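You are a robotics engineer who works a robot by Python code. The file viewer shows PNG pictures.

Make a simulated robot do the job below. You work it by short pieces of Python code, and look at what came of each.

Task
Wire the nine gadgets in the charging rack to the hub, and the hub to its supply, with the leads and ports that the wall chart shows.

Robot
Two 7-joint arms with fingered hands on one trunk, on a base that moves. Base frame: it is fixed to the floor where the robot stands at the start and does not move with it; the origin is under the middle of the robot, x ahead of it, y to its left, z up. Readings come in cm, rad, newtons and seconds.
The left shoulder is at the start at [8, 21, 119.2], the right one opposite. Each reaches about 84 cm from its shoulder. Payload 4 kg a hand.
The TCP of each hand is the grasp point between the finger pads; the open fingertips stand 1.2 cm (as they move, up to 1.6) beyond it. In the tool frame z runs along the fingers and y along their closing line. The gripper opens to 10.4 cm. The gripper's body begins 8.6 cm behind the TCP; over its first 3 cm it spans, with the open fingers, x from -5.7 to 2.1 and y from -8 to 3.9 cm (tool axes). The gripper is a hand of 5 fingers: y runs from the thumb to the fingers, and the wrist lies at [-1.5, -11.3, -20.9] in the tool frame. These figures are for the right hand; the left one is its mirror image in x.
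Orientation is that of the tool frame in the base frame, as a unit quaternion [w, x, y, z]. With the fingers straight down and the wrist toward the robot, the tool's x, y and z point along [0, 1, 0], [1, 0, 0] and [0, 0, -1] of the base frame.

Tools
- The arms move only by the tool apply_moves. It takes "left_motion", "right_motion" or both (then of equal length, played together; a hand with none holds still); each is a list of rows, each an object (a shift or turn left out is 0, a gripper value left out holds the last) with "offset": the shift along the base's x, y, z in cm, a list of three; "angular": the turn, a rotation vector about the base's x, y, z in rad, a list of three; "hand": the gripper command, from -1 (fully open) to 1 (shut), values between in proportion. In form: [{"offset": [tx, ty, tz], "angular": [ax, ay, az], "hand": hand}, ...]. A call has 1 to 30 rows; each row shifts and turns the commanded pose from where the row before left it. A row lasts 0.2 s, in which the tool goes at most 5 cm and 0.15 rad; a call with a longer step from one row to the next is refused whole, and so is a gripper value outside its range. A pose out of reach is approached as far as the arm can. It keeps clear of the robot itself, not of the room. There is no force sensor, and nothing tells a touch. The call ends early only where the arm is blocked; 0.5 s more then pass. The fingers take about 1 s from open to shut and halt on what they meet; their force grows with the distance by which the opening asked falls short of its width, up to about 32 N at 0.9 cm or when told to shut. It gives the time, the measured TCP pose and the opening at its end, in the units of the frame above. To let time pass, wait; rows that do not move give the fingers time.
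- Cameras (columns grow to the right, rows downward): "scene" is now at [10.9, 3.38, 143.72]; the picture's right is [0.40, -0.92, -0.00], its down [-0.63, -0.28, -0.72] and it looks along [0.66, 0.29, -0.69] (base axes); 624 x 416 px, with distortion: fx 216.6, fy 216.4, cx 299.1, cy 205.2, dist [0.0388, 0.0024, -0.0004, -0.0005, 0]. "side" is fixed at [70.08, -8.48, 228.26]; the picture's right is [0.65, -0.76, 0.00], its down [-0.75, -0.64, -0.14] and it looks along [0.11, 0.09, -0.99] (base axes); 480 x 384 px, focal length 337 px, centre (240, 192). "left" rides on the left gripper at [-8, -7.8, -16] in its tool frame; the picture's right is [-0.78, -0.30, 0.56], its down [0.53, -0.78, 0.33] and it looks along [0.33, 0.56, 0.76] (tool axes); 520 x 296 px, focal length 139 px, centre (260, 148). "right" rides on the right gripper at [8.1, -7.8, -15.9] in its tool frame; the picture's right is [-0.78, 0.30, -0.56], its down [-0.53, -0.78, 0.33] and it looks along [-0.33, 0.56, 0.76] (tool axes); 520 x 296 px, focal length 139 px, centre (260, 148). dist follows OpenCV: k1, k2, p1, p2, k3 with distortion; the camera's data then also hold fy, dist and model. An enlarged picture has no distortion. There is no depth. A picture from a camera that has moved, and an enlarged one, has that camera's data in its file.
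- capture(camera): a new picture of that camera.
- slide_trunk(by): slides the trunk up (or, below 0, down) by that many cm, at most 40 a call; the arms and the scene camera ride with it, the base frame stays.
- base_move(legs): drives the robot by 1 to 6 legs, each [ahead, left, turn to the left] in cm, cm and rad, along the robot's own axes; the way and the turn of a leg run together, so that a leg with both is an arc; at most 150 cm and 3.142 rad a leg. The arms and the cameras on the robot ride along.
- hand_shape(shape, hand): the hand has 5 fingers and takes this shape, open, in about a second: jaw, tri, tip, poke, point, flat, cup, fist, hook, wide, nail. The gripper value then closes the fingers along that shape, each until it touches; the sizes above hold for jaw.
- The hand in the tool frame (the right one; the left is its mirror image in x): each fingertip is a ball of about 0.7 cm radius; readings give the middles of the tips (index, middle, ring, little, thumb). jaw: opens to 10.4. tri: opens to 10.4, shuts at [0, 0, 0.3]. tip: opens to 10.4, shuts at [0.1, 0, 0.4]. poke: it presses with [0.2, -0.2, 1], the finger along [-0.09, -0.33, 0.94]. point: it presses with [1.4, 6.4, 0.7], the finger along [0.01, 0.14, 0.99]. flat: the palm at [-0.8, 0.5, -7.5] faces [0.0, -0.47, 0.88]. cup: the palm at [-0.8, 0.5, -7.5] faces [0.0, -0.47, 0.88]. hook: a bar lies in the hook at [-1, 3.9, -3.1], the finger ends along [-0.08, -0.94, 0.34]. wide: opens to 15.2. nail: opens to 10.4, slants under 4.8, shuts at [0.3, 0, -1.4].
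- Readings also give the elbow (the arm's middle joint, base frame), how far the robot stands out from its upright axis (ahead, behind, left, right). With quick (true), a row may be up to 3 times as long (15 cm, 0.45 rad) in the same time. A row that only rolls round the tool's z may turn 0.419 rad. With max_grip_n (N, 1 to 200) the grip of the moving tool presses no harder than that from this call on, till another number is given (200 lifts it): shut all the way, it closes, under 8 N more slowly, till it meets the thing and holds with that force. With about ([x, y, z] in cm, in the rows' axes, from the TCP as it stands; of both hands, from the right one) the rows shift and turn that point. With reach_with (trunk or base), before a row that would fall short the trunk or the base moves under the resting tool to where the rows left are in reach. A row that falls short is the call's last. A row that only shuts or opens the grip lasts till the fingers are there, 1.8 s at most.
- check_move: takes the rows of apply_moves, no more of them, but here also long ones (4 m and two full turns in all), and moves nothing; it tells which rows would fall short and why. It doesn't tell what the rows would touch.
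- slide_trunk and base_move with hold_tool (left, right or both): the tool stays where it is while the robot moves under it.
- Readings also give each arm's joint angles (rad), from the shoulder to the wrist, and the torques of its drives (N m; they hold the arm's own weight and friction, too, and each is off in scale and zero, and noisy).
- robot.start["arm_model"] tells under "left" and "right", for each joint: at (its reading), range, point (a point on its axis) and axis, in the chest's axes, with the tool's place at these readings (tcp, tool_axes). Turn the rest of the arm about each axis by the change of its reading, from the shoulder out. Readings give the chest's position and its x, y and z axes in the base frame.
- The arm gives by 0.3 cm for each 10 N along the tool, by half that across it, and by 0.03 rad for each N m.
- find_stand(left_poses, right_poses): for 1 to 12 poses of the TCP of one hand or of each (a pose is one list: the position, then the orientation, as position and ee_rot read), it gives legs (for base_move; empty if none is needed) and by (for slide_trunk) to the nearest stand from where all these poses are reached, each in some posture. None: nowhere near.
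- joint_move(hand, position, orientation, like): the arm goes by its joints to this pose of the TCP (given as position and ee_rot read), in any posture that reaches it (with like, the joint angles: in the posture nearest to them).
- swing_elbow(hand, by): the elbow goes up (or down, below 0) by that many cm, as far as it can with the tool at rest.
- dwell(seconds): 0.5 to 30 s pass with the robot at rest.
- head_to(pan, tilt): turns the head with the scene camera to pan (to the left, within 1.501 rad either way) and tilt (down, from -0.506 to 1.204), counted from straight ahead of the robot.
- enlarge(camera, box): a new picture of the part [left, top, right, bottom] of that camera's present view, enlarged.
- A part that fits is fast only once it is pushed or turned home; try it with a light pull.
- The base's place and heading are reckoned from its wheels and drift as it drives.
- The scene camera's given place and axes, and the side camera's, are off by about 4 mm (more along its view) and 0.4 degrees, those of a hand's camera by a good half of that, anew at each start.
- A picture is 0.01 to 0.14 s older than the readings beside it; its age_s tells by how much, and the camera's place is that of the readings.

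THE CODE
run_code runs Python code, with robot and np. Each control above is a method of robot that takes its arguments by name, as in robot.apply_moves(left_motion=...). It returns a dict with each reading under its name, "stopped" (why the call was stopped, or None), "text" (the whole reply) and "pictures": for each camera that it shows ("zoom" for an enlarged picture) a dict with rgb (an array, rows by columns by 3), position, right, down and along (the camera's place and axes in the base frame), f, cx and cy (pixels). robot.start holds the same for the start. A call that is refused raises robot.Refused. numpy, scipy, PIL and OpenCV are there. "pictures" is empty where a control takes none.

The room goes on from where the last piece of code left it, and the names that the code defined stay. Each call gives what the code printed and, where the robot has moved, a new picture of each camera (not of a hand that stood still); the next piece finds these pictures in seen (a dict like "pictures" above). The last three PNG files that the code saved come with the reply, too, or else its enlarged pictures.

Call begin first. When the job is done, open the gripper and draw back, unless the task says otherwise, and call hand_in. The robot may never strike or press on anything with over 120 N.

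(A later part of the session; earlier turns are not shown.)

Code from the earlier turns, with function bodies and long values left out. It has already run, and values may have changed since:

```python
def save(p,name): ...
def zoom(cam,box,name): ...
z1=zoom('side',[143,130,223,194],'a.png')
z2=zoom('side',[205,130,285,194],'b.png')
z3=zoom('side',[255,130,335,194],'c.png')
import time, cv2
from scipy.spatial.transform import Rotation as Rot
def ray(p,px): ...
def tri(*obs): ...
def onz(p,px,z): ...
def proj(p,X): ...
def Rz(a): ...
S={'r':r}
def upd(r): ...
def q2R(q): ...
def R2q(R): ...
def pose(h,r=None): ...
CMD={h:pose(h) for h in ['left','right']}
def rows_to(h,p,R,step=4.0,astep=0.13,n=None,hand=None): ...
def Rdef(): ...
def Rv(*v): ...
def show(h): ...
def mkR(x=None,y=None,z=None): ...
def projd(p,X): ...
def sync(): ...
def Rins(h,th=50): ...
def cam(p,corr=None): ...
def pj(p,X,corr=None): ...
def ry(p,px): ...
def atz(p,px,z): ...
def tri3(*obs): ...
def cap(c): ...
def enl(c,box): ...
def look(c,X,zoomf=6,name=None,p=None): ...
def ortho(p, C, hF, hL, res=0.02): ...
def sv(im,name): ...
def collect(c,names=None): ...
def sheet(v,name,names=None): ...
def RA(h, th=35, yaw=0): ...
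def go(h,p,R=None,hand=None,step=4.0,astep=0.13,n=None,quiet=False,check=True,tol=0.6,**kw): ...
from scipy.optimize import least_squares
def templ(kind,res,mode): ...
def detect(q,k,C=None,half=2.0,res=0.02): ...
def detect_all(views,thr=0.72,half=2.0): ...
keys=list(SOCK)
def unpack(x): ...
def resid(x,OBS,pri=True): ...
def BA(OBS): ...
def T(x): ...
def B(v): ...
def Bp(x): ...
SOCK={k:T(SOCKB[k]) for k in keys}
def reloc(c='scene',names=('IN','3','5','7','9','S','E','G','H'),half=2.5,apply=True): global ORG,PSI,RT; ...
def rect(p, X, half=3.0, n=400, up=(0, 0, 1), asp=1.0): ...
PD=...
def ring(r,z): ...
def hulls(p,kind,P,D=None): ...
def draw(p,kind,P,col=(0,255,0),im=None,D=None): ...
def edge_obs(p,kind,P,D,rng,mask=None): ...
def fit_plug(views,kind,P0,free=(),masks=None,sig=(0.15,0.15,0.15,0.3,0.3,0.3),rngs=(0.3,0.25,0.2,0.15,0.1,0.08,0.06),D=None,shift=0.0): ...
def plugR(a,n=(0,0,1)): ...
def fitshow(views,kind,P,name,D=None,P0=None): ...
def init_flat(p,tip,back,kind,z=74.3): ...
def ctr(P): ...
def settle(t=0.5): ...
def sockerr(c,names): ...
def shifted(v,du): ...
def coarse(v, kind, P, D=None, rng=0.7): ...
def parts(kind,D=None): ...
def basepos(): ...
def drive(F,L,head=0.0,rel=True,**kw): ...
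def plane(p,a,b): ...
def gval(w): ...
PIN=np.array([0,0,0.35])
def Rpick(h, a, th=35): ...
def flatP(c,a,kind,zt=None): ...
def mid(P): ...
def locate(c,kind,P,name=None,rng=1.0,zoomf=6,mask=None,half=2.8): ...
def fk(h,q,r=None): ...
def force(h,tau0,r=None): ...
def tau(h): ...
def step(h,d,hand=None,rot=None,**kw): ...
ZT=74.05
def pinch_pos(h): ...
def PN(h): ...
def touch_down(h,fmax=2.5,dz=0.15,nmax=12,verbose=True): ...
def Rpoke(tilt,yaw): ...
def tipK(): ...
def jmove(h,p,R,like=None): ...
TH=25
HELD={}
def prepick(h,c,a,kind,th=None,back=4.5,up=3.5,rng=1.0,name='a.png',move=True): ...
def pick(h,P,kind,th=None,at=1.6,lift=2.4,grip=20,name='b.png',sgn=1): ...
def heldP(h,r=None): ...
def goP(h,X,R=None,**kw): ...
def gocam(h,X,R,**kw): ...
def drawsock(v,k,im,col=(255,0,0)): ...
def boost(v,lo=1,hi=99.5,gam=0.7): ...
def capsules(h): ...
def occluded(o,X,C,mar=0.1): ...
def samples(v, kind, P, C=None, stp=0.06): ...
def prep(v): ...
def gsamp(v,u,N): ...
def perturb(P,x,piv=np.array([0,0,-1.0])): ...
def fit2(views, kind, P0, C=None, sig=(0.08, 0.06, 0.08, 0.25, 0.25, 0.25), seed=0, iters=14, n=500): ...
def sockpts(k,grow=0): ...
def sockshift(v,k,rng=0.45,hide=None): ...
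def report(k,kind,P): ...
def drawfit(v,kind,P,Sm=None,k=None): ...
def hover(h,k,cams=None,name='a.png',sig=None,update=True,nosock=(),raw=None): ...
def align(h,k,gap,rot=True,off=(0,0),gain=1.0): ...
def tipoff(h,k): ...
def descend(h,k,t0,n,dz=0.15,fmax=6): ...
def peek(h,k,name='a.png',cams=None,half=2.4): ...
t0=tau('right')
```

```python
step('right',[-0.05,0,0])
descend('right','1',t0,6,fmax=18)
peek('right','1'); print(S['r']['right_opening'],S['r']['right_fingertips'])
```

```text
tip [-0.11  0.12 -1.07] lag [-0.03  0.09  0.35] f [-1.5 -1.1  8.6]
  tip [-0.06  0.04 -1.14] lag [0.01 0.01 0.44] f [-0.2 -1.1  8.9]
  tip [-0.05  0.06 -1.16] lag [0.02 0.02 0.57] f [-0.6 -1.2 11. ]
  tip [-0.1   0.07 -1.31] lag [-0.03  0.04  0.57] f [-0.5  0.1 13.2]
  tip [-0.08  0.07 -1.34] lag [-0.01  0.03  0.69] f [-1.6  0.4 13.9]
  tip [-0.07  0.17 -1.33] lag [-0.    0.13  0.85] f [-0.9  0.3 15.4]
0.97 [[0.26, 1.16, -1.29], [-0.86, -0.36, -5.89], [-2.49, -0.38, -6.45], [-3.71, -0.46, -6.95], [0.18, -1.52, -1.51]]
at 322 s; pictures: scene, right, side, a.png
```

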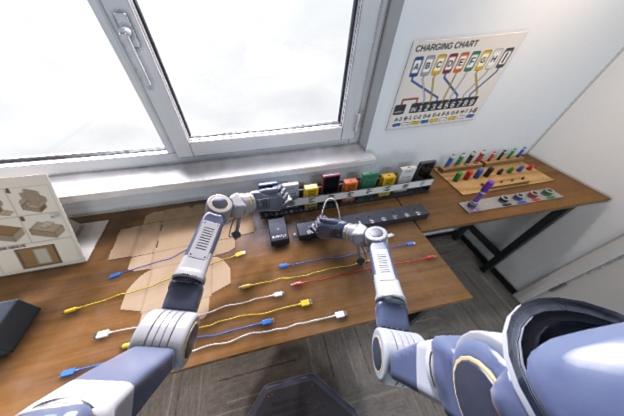

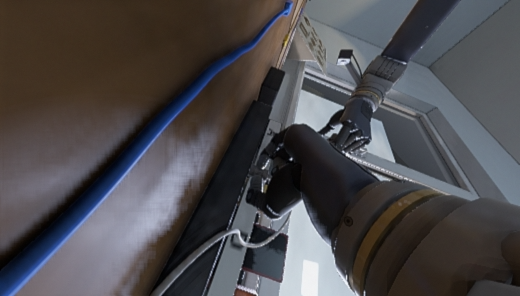

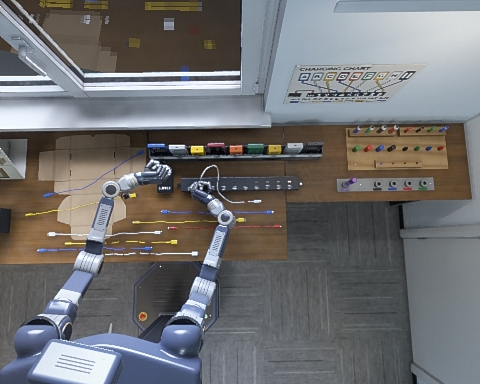

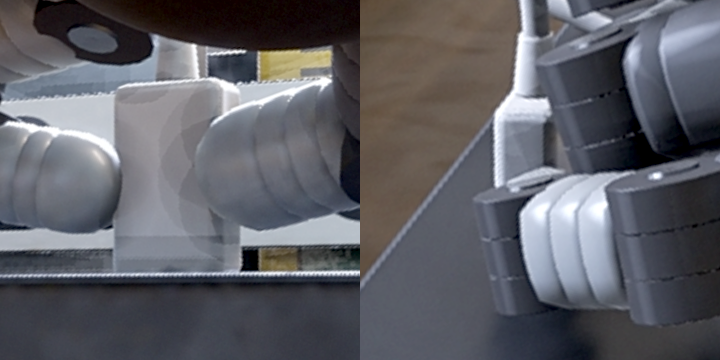

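```python
for i in range(12):
    step('right',[0,0,0.15 if i>1 else 0.3]); f=force('right',t0); d=tipoff('right','1'); print('  tip',d.round(2),'lag',(pose('right')[0]-CMD['right'][0]).round(2),'f',f.round(1))
    if f[2]<-2.0: break
settle(); peek('right','1','a.png')
```

```text
tip [-0.07  0.16 -1.34] lag [0.   0.12 0.54] f [ 0.1  0.5 10.6]
  tip [-0.1   0.17 -1.31] lag [-0.02  0.13  0.26] f [ 0.6 -0.8  6.4]
  tip [-0.1   0.16 -1.31] lag [-0.02  0.13  0.11] f [-0.4 -1.3  4.3]
  tip [-0.12  0.16 -1.28] lag [-0.03  0.13 -0.01] f [1.5 0.2 1.1]
  tip [-0.07  0.02 -1.24] lag [ 0.02 -0.01 -0.12] f [ 1.4  0.3 -1.2]
  tip [-0.02  0.03 -1.17] lag [ 0.07 -0.   -0.2 ] f [ 1.5 -1.  -3.6]
at 325 s; pictures: scene, side, a.png
```

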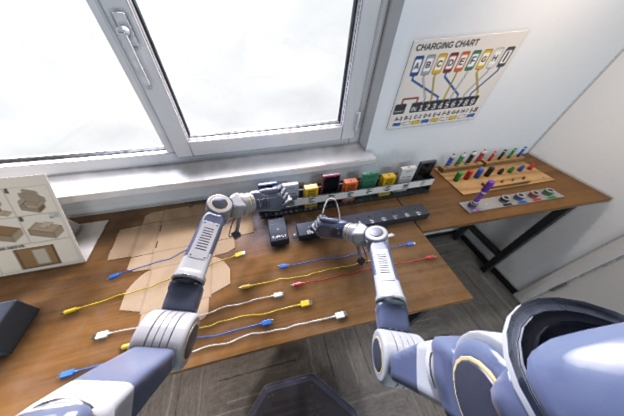

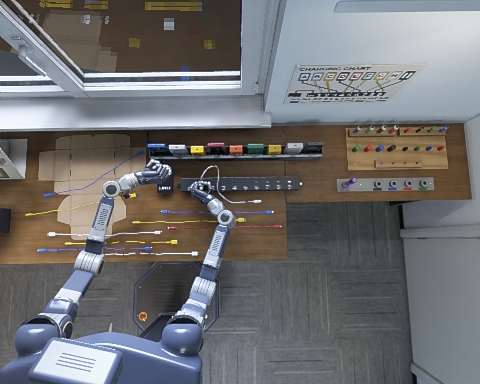

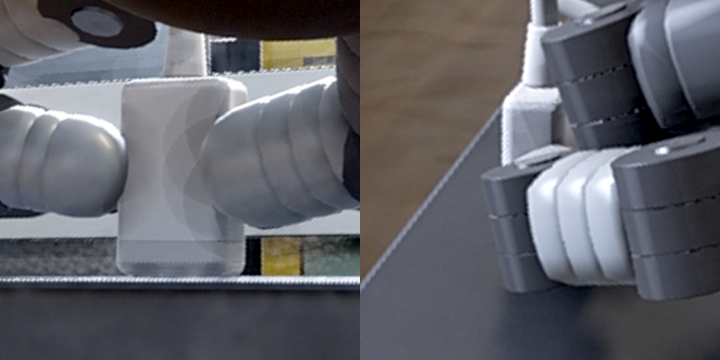

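```python
step('right',[0,0,-0.3]); step('right',[0,0,0],hand=gval(2.0)); settle()
step('right',[-2.0,0,0.5],n=3); step('right',[-3,0,2],n=2); settle()
def seated(k,kind,cams,name='b.png'):
    P0=(SOCK[k].copy(),np.array([[0,1,0],[1,0,0],[0,0,-1.]]))
    vs=[boost(rect(look(c,SOCK[k]+[0,0,1.5],6),SOCK[k]+[0,0,1.5],2.6,390)) for c in cams]
    sv(np.hstack([v['rgb'] for v in vs]),name)
seated('1','a',['right','left'])
q=look('side',[66,-45,75],4,'c.png')
```

```text
at 330 s; pictures: scene, right, side, b.png, c.png
```

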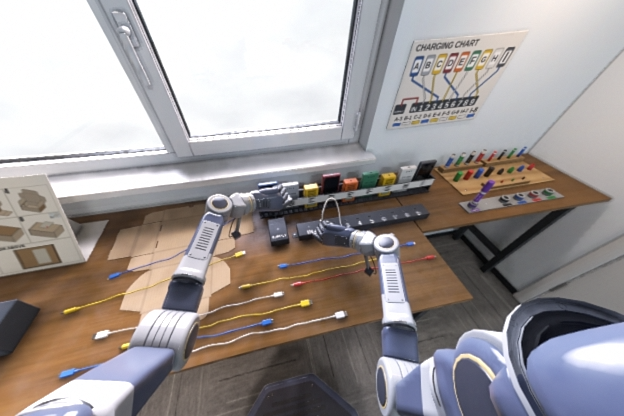

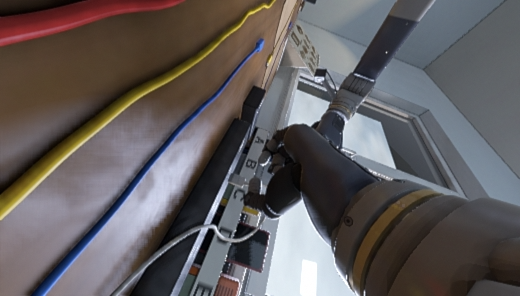

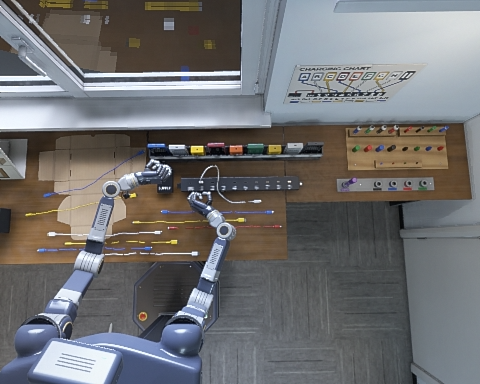

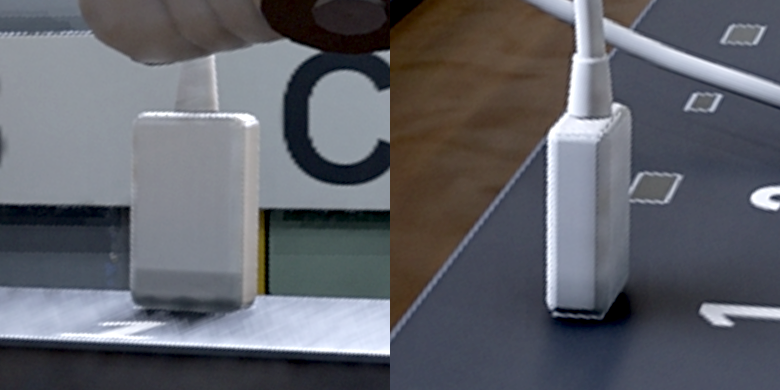

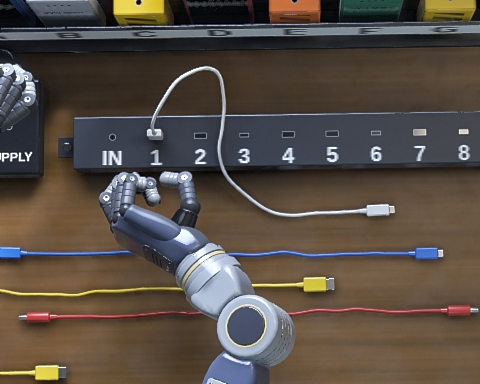

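```python
def plugfit(k,kind,cams,refs=None,name=None):
    P0=(SOCK[k]+[0,0,0.03],np.array([[0,1,0],[1,0,0],[0,0,-1.]])); vs=[]
    for c in cams:
        X=SOCK[k]+[0,0,1.5]; v=boost(rect(look(c,X,6),X,2.8,420))
        if refs and c in refs:
            kk=refs[c]; w=boost(rect(look(c,SOCK[kk],6),SOCK[kk],2.8,420)); s,du=sockshift(w,kk); print(' ref',c,round(s,2),du/75); v=shifted(v,du)
        vs.append(v)
    P,q,Sm=fit2(vs,kind,P0,None,sig=(0.05,0.05,0.03,0.1,0.1,0.15)); print('shoulder - socket',P[0]-SOCK[k],q)
    if name: sv(np.hstack([drawfit(v,kind,P,s_) for v,s_ in zip(vs,Sm)]),name)
    return P
plugfit('1','a',['left'],{'left':'IN'})
step('right',[3,0,-1.8],n=2); step('right',[2.0,0,-0.45],n=3); settle(); t0=tau('right')
step('right',[0,0,0],hand=1.0,max_grip_n=5); step('right',[0,0,0],hand=1.0,max_grip_n=22); print(S['r']['right_opening'],force('right',t0))
descend('right','1',t0,8,dz=0.2,fmax=16)
peek('right','1','a.png')
for i in range(6):
    step('right',[0,0,0.2]); f=force('right',t0)
    if f[2]<4: break
step('right',[0,0,0],hand=gval(2.0)); settle()
step('right',[-2.0,0,0.5],n=3); step('right',[-3,0,2],n=2); settle()
plugfit('1','a',['left'],{'left':'IN'})
seated('1','a',['right','left'])
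```

```text
ref left 0.89 [ 0.048 -0.036]
shoulder - socket [-0.012  0.009 -0.023] [(188, 0.7)]
1.01 [ 0.34  -0.476 -0.194]
  tip [-0.15  0.16 -1.06] lag [-0.07  0.12  0.16] f [-1.2  0.1  3.2]
  tip [-0.13  0.15 -1.08] lag [-0.06  0.11  0.35] f [-1.9  0.   7. ]
  tip [-0.22  0.17 -1.08] lag [-0.15  0.13  0.55] f [-2.3 -0.  10. ]
  tip [-0.08 -0.01 -1.34] lag [-0.01 -0.05  0.49] f [-0.6 -0.1 11.1]
  tip [-0.12  0.16 -1.45] lag [-0.05  0.12  0.58] f [-2.2  0.1 11.6]
  tip [-0.1   0.16 -1.46] lag [-0.04  0.12  0.77] f [-4.3 -1.5 13.8]
  tip [-0.01  0.07 -1.76] lag [0.05 0.03 0.67] f [-1.4 -0.3 13.4]
  tip [ 0.    0.08 -1.76] lag [0.06 0.03 0.87] f [-4.  -1.6 15.9]
 ref left 0.9 [0.049 0.132]
shoulder - socket [-0.001  0.011 -0.045] [(186, 0.7)]
at 344 s; pictures: scene, right, side, a.png, b.png
```

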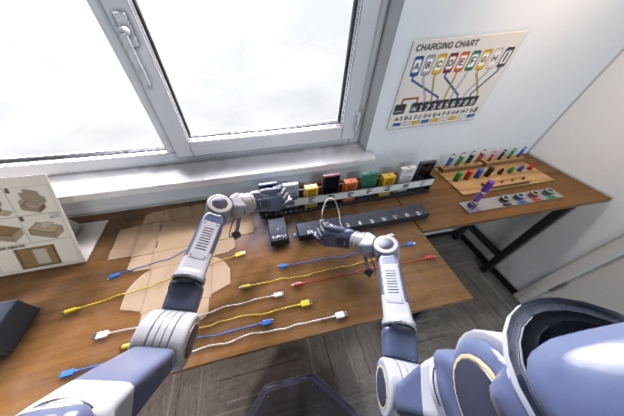

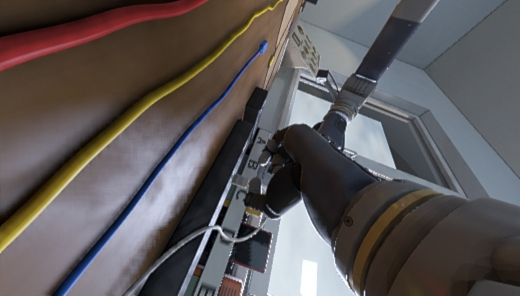

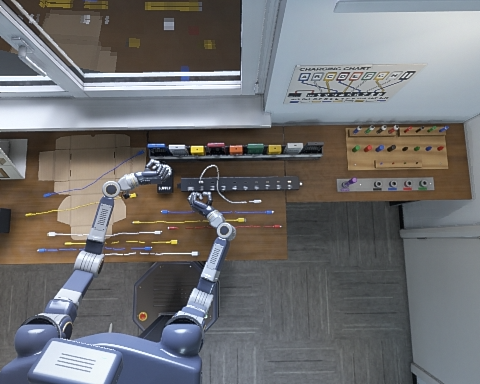

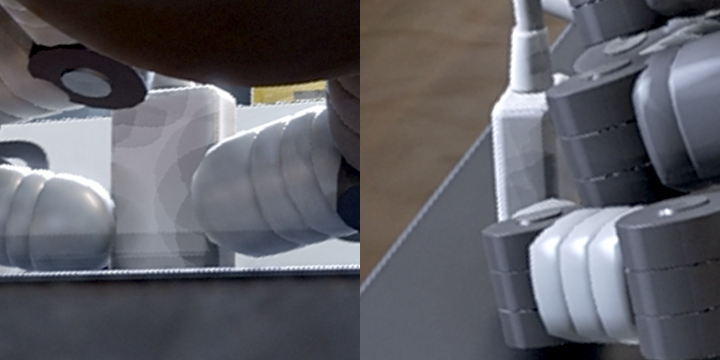

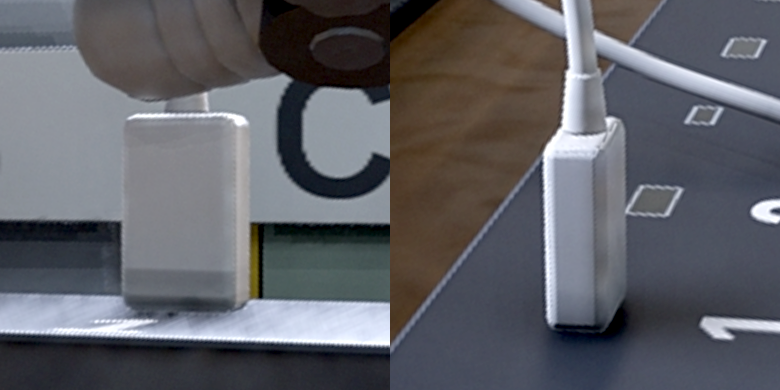

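```python
def park(h,F=42,dL=0,z=97):
    b,_=basepos(); s=1 if h=='left' else -1
    go(h,[b[0]+F,b[1]+s*(22+dL),z],Rv(0,0,-s*10)@Rv(0,-20,0)@Rdef(),quiet=True)
step('right',[-3,0,7],n=3)
park('right')
step('left',[-8,8,4],n=4)
park('left')
drive(17,-38)
print(S['r']['right_joint angles'],S['r']['left_joint angles'])
sd_=look('side',[66,-45,75],4,'c.png')
```

```text
base (array([ 17.421, -38.593]), np.float64(-0.0055356901466850905))
reloc n 8 deg 0.071 shift [-0.024 -0.228] res 0.044
[0.267, 0.031, 0.021, 2.379, 0.394, -1.475, -0.314] [0.368, 0.021, -0.005, 2.395, 0.438, -1.492, -0.342]
at 356 s; pictures: scene, right, left, side, c.png
```

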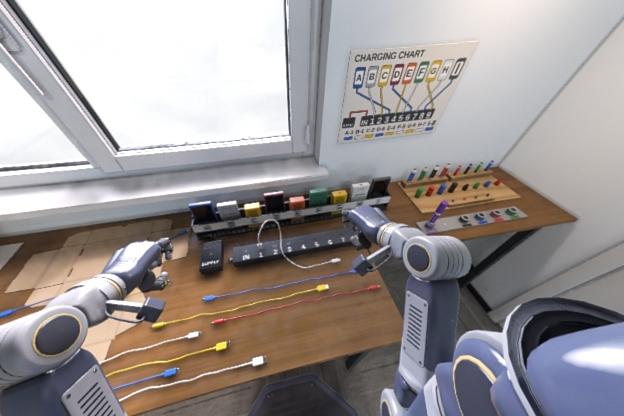

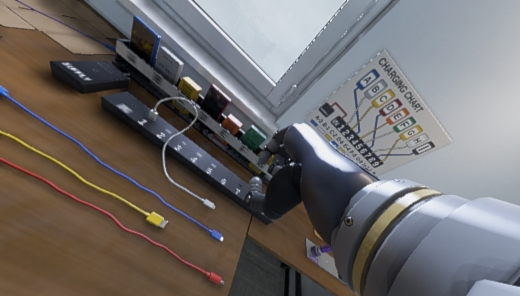

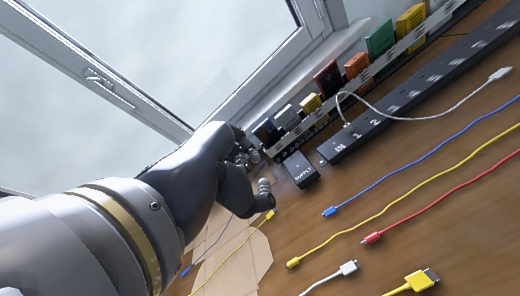

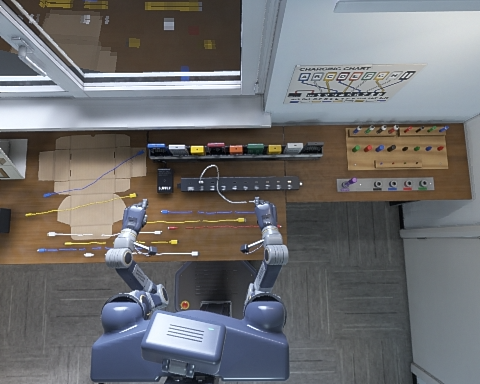

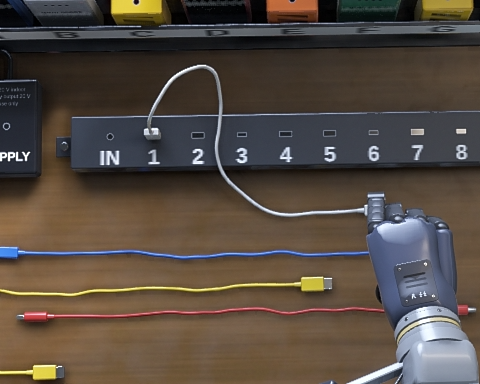

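```python
_cam=cam
SIDE=dict(o=None,R=None)
o0,R0=_cam(dict(sd_,cam='side'))
obs=[]
for z_ in (z1,z2,z3):
    zz=dict(z_,cam='side')
    for k in keys:
        u=pj(zz,SOCK[k])
        if 30<u[0]<450 and 30<u[1]<360:
            s,X,u=detect(zz,k,half=1.9)
            if s>0.7: obs.append((zz,k,u))
def rs_(x): return np.concatenate([pj(q,SOCK[k],x)-u for q,k,u in obs]+[x/np.array([.02,.02,.04,2,2,2])])
sol=least_squares(rs_,np.zeros(6),loss='soft_l1'); print(len(obs),np.abs(rs_(sol.x)[:-6]).max(),sol.x)
SIDE['o'],SIDE['R']=_cam(obs[0][0],sol.x)
def cam(p,corr=None):
    if p['cam']=='side': return SIDE['o'],SIDE['R']
    return _cam(p,corr)
def topview(name='c.png',C=(62,-30),hF=28,hL=50,z=74.4,cams='side',zoomf=None):
    p=cap('side'); u=pj(p,np.array([[C[0]+hF,C[1]+hL,z],[C[0]-hF,C[1]-hL,z]])); cu=u.mean(0); w=abs(u[1]-u[0])*1.08
    w=np.array([max(w[0],w[1]*1.25)]*2)*[1,0.8]; box=[max(0,cu[0]-w[0]/2),max(0,cu[1]-w[1]/2),min(480,cu[0]+w[0]/2),min(384,cu[1]+w[1]/2)]
    q=enl('side',box); res=2*hL/900; im=ortho(q,np.array([C[0],C[1],z]),hF,hL,res).copy(); H,W=im.shape[:2]
    for L in range(-120,80,10):
        x=int((C[1]-L)/res+W//2)
        if 0<x<W: cv2.line(im,(x,H-8),(x,H),(0,255,0)); cv2.putText(im,str(L),(x-10,H-10),0,0.4,(0,255,0))
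    for F in range(30,110,10):
        y=int((C[0]-F)/res+H//2)
        if 0<y<H: cv2.line(im,(0,y),(8,y),(0,255,0)); cv2.putText(im,str(F),(10,y+4),0,0.4,(0,255,0))
    sv(im,name); S['tv']=(C,res,H,W)
def tvxy(x,y):
    C,res,H,W=S['tv']; return np.array([C[0]-(y-H//2)*res,C[1]-(x-W//2)*res])
go('right',[52,-78,98],Rv(0,0,10)@Rv(0,-20,0)@Rdef())
upd(robot.hand_shape(shape='tip',hand='left'))
go('left',[58,-40,90],Rpick('left',(0,-1),25),hand=gval(2.2))
P=flatP((64.3,-60),(0,-1),'c'); R=Rpick('left',(0,-1),25)
go('left',mid(P)+[-1,4.5,5]-R@PIN,R); settle()
Pw=locate('left','c',P,'a.png')
```

```text
23 0.179531713126039 [ 0.     0.002 -0.021 -0.706 -0.835 -0.308]
right p [ 52.006 -78.205  98.13 ] err [ 0.006 -0.205  0.13 ] rot err deg [-0.063 -0.075  0.203] open 2.0 q [ 0.787  0.339  0.443  2.115  0.939 -1.977 -0.815]
left p [ 58.055 -40.311  90.15 ] err [ 0.055 -0.311  0.15 ] rot err deg [0.291 0.071 0.21 ] open 2.21 q [-0.136  0.14  -0.438  2.082 -0.01  -1.452  0.75 ]
left p [ 63.372 -55.378  79.68 ] err [ 0.072 -0.026 -0.012] rot err deg [-0.154 -0.151  0.058] open 2.38 q [-0.428  0.422 -0.538  1.379 -0.148 -1.061  1.189]
plug mid [ 64.386 -60.247  74.375] dir deg -88.0 [(125, 0.006, 0.92)]
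at 363 s; pictures: scene, right, left, side, a.png
```

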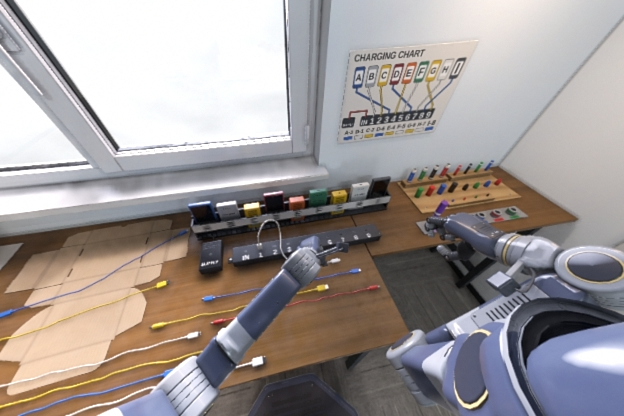

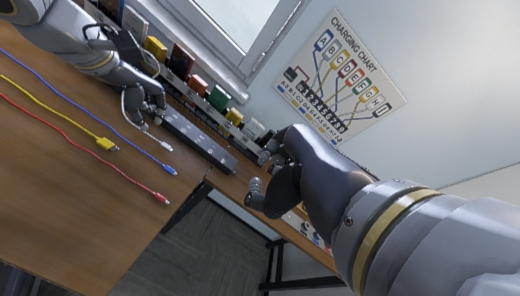

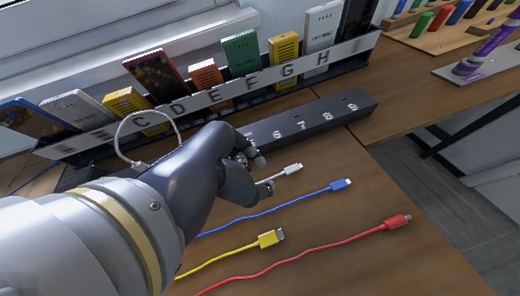

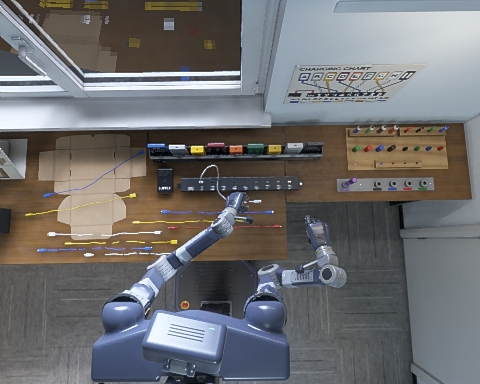

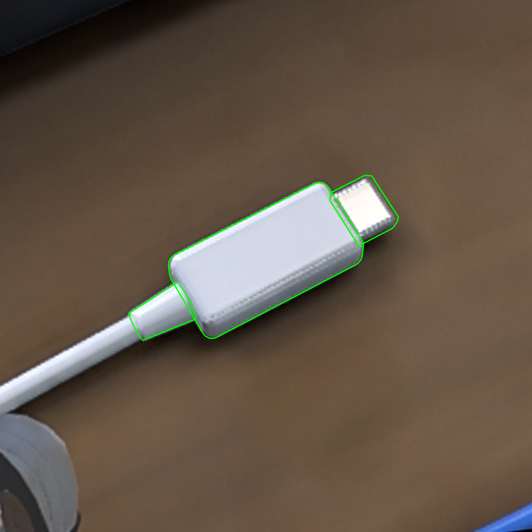

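```python
def slide(h,P,d,rot=0,th=25):
    a=P[1][:,2]; R=Rpick(h,a,th); c=mid(P); c[2]=ZT+0.95
    go(h,c+[0,0,1.5]-R@PIN,R,quiet=True); go(h,c+[0,0,0.5]-R@PIN,R,quiet=True)
    t0=touch_down(h,fmax=1.8,verbose=False); print('touch',pinch_pos(h))
    step(h,[0,0,0],hand=1.0,max_grip_n=4); print('opening',S['r'][h+'_opening'])
    n=int(np.ceil(max(np.linalg.norm(d)/0.5,abs(rot)/0.08)))
    step(h,[d[0],d[1],0],rot=[0,0,rot],n=n); X=pinch_pos(h)
    step(h,[0,0,0],hand=gval(2.2)); step(h,[0,0,4],n=2); return X
X=slide('left',Pw,(-1.4,0))
step('left',[-2,0,3]); upd(robot.hand_shape(shape='nail',hand='left'))
Pw=prepick('left',X[:2],(0,-1),'c')
```

```text
touch [ 64.205 -60.467  74.9  ]
opening 0.76
left p [ 62.725 -56.182  77.1  ] err [-0.311  0.151  0.132] rot err deg [ 0.048 -0.334 -0.009] open 5.1 q [-0.447  0.415 -0.56   1.299 -0.185 -0.991  1.251]
plug mid [ 63.036 -60.264  74.375] dir deg -88.3 [(125, 0.006, 0.94)]
at 376 s; pictures: scene, left, side, a.png
```

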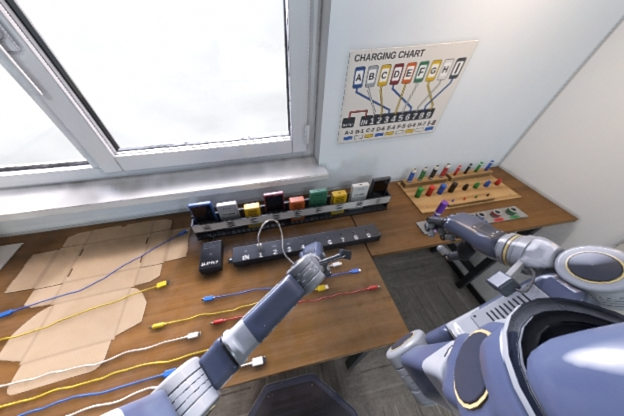

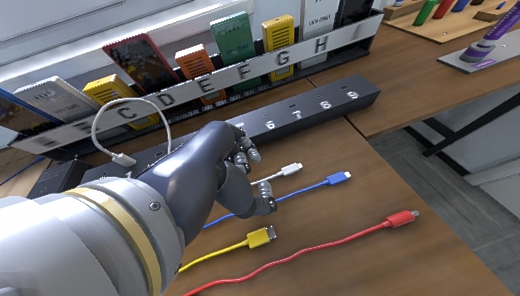

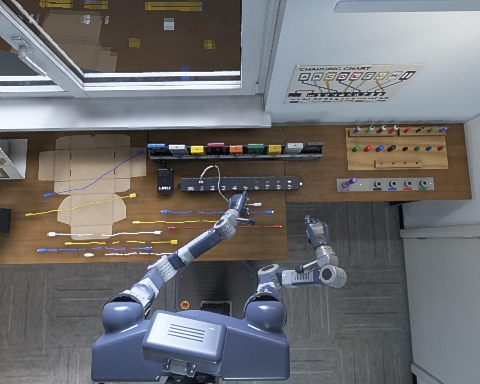

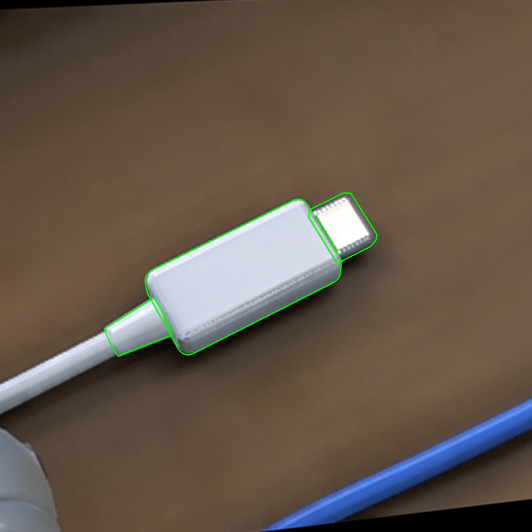

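```python
print(S['r']['left_opening'])
pick('left',Pw,'c',at=1.8,grip=28)
```

```text
2.76
touch at [ 63.181 -59.691  75.145] aim [ 63.021 -59.764  74.85 ] [-1.9  2.1  2.9]
opening 0.67 0.45 [-0.44, 0.92, -1.3] [-0.18, -1.38, -1.49]
at 385 s; pictures: scene, left, side, b.png
```

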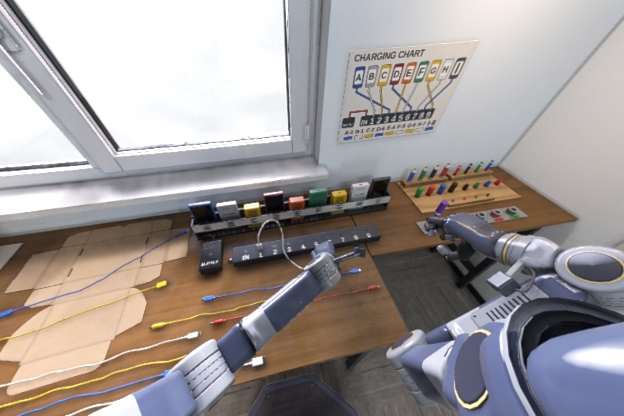

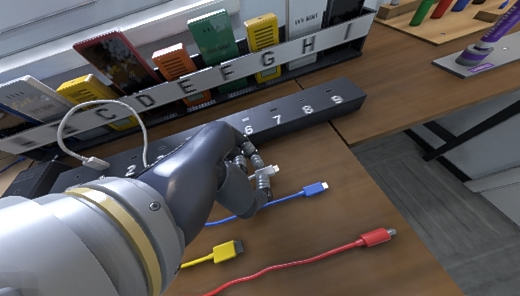

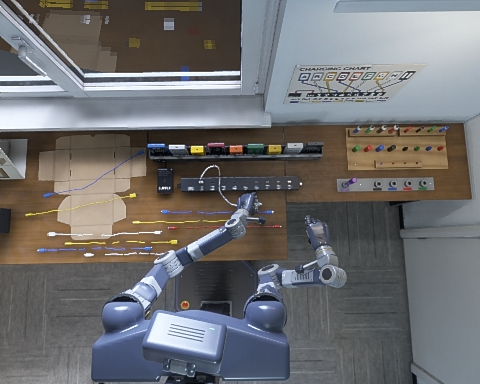

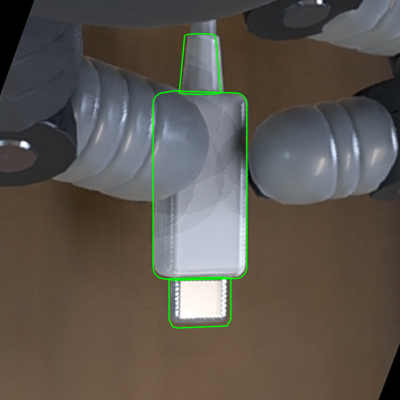

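```python
goP('left',[62,-55,86],step=2.5)
goP('left',[63,-42,96],RA('left',TH),step=2.5,astep=0.1)
goP('left',[67,-26,98],step=3)
goP('left',[86.6,-25.5,95],step=2.5); settle()
topview('c.png',(72,-35),20,32,z=80); q=look('scene',[80,-30,88],3.5,'b.png')
```

```text
left p [ 61.94  -55.499  84.7  ] err [-0.072 -0.086  0.107] rot err deg [ 0.475 -0.032 -0.077] open 0.37 q [-0.468  0.456 -0.522  1.515 -0.161 -1.25   1.204]
left p [ 64.332 -42.27   95.57 ] err [-0.076 -0.27  -0.017] rot err deg [-0.106  0.052  0.048] open 0.4 q [ 0.325  0.091 -0.951  2.044  0.105 -0.866 -1.312]
left p [ 68.185 -26.117  97.51 ] err [-0.222 -0.117 -0.077] rot err deg [-0.026  0.087 -0.077] open 0.4 q [ 0.691  0.12  -0.618  2.08   0.82  -1.166 -1.922]
left p [ 87.987 -25.799  94.49 ] err [-0.02  -0.299 -0.097] rot err deg [-0.026  0.087 -0.077] open 0.39 q [ 0.443  0.71  -0.628  1.25   1.117 -0.787 -2.025]
at 397 s; pictures: scene, left, side, c.png, b.png
```

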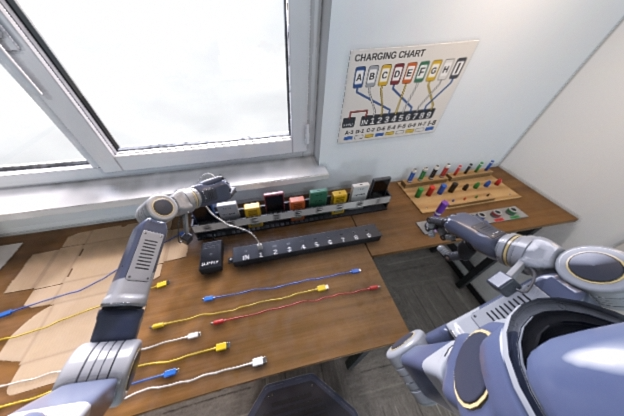

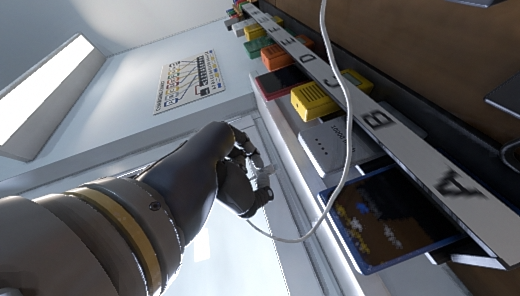

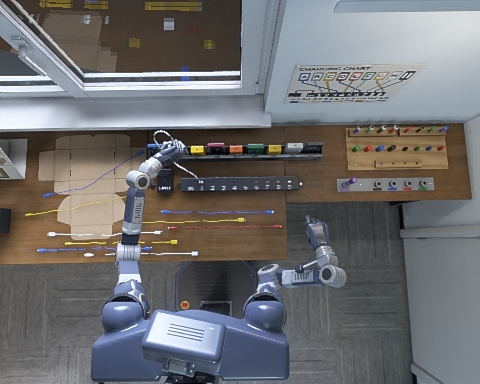

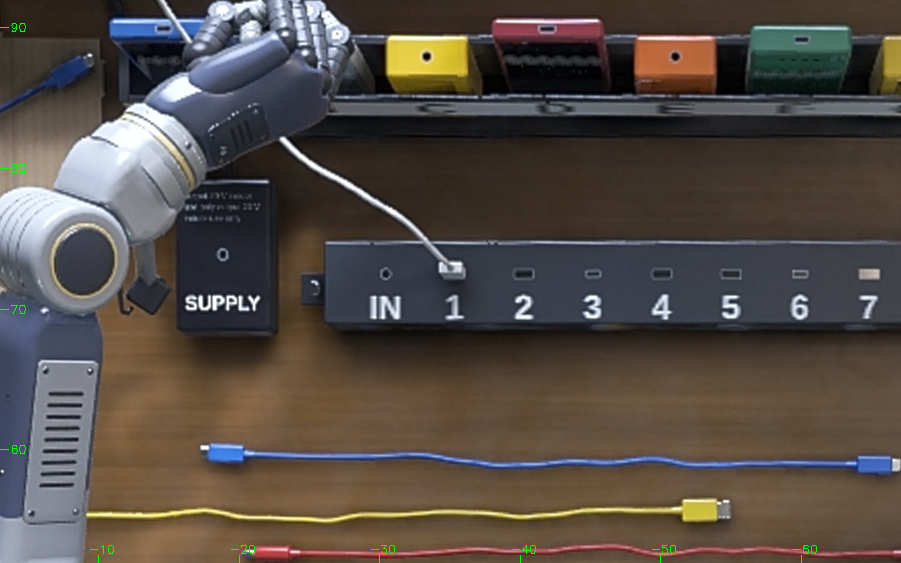

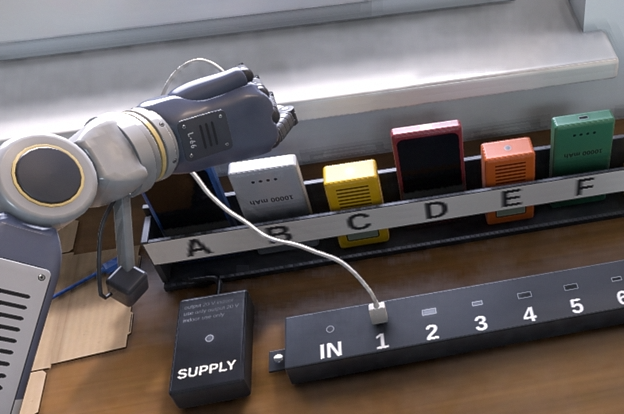

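```python
def hoverP(h,k,gap):
    P=heldP(h); tip=P[0]+P[1][:,2]*PD[HELD[h]['kind']]['l']; d=SOCK[k]+[0,0,gap]-tip
    go(h,CMD[h][0]+d,step=2.0,quiet=True)
hoverP('left','B',1.2)
go('right',[66,-66,102],Rv(0,0,15)@RA('right',35))
gocam('right',[77,-56,96],Rv(0,0,25)@RA('right',20)); settle()
P=hover('left','B',nosock=('left',),raw='b.png')
```

```text
right p [ 66.151 -65.855 102.04 ] err [0.151 0.145 0.04 ] rot err deg [-0.087  0.227  0.354] open 2.0 q [ 0.857  0.621 -0.267  1.73   1.388 -1.85  -2.033]
right p [ 89.973 -41.098  98.4  ] err [0.218 0.348 0.227] rot err deg [-0.155  0.038  0.106] open 2.0 q [ 0.131  0.948 -0.325  0.829  1.424 -1.1   -2.578]
  left socket score 0 shift cm [0. 0.]
  right socket score 0.92 shift cm [-0.045  0.122]
  fit [(100, 0.38), (85, 0.42)] moved [-0.308 -0.126 -0.312]
tip-sock [-0.389 -0.035  0.983]  lean of tip F -2.6 L 0.1 yaw -0.1
at 404 s; pictures: scene, right, left, side, a.png, b.png
```

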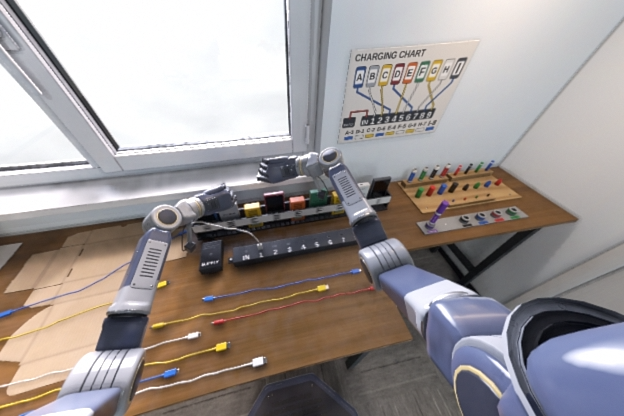

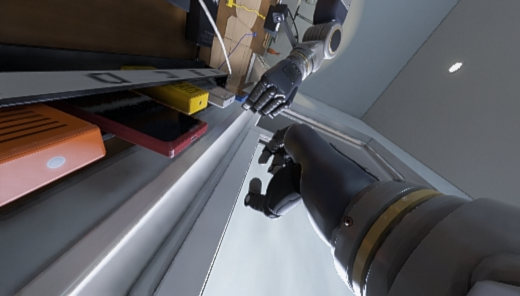

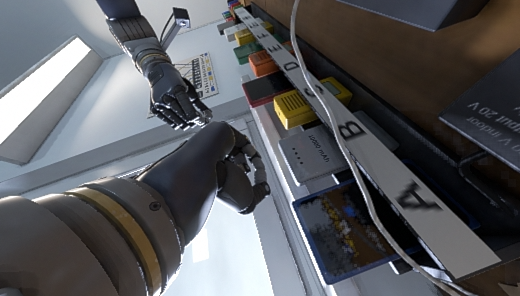

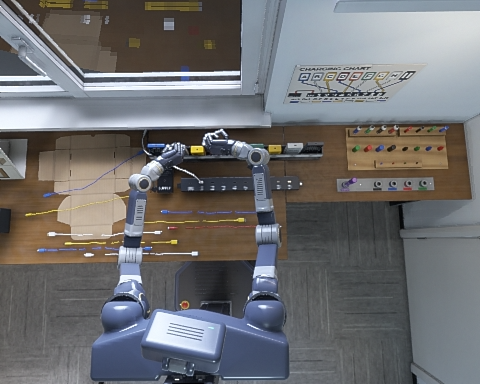

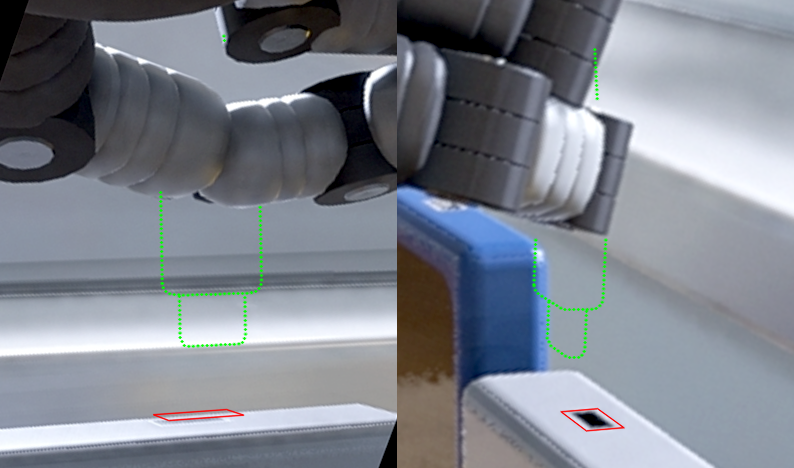

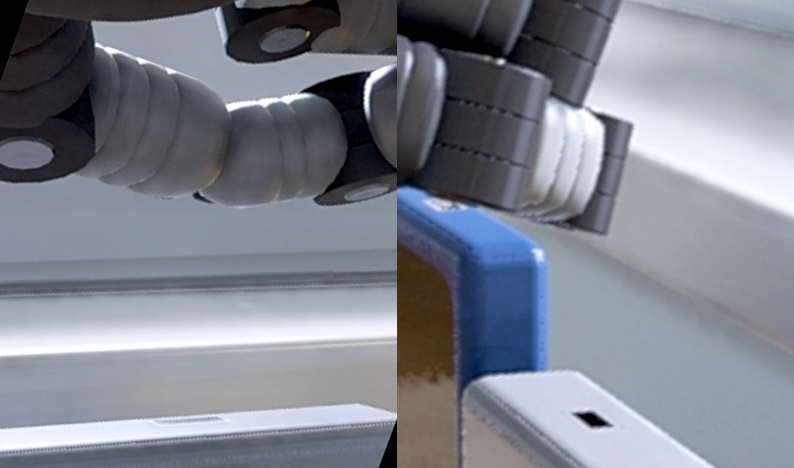

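```python
HELD.pop('left')
step('right',[-12,-12,4],n=5)
step('left',[0,0,0],hand=gval(2.3)); step('left',[-14,0,8],n=5); settle()
topview('c.png',(84,-18),18,26,z=78); q=look('scene',[86,-16,82],5,'b.png'); q=look('left',[88,-14,80],2.5); save(rect(q,[88,-14,80],14,500,asp=1.3),'a.png')
```

```text
at 408 s; pictures: scene, right, left, side, c.png, b.png, a.png
```

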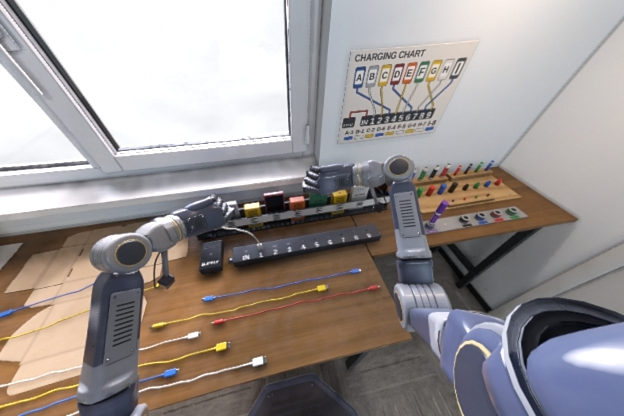

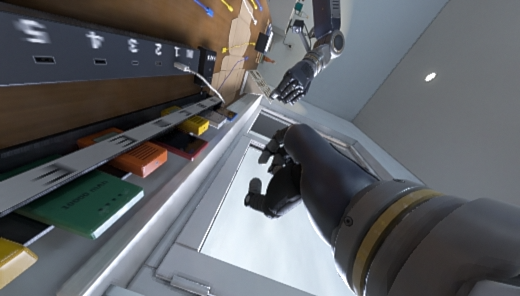

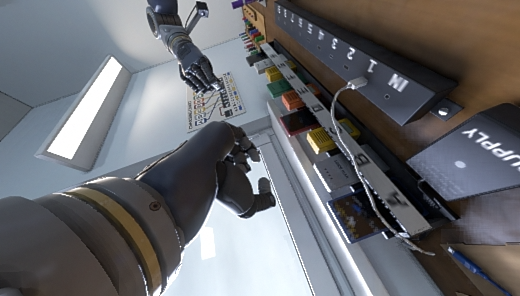

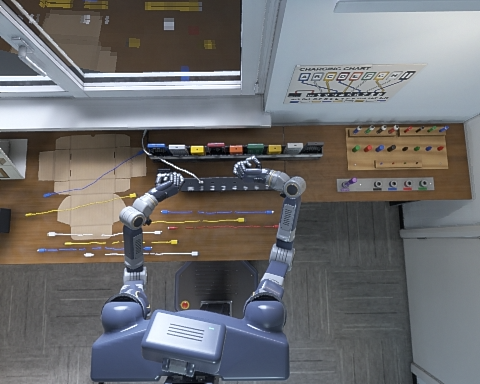

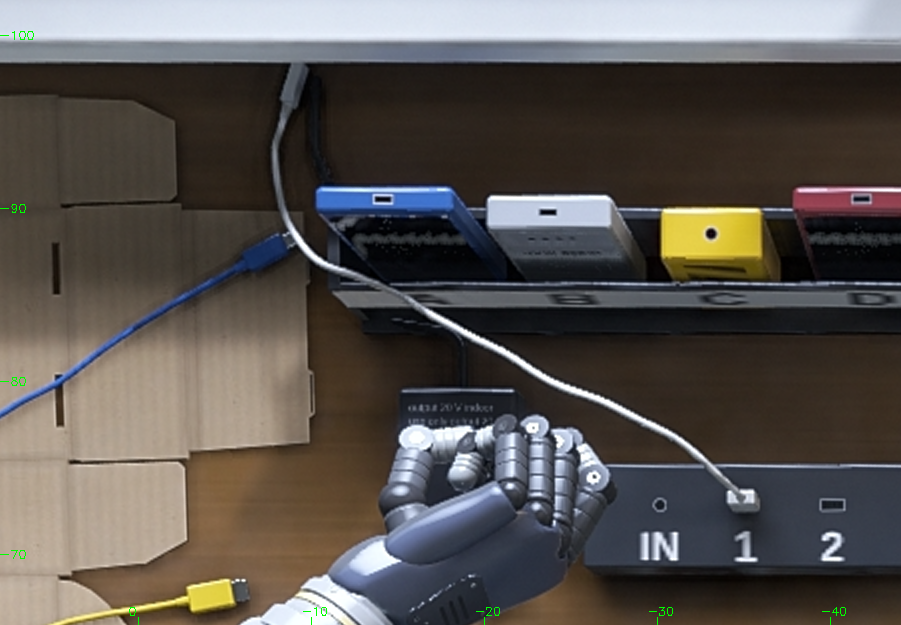

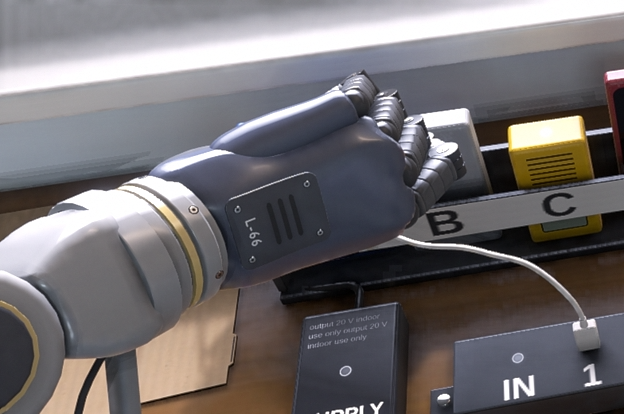

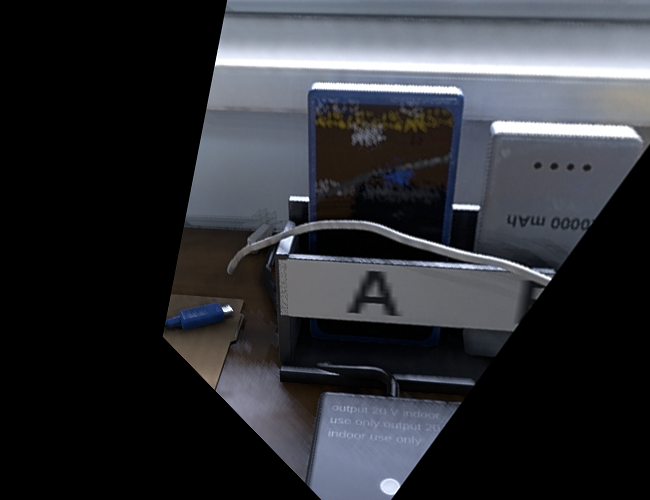

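```python
park('right',F=40,dL=-8)
upd(robot.hand_shape(shape='tri',hand='left'))
go('left',[72,-8,98],Rpick('left',(0,-1),25),hand=gval(2.5))
go('left',[78,3,86],Rpick('left',(0,-1),30)); settle()
ql=look('left',[88,-11,79],2.5); vl=rect(ql,[88,-11,79],11,600,asp=1.3); save(vl,'a.png')
qs=look('side',[88,-11,79],6,'b.png')
```

```text
left p [71.984 -8.239 98.01 ] err [-0.016 -0.239  0.01 ] rot err deg [-0.139  0.154  0.253] open 2.49 q [ 0.66   0.735 -0.215  1.559  0.752 -1.7    0.03 ]
left p [77.892  2.843 85.73 ] err [-0.108 -0.157 -0.27 ] rot err deg [-0.126 -0.228  0.201] open 2.49 q [ 0.721  0.887 -0.129  0.782  0.86  -1.372 -0.48 ]
at 419 s; pictures: scene, right, left, side, a.png, b.png
```

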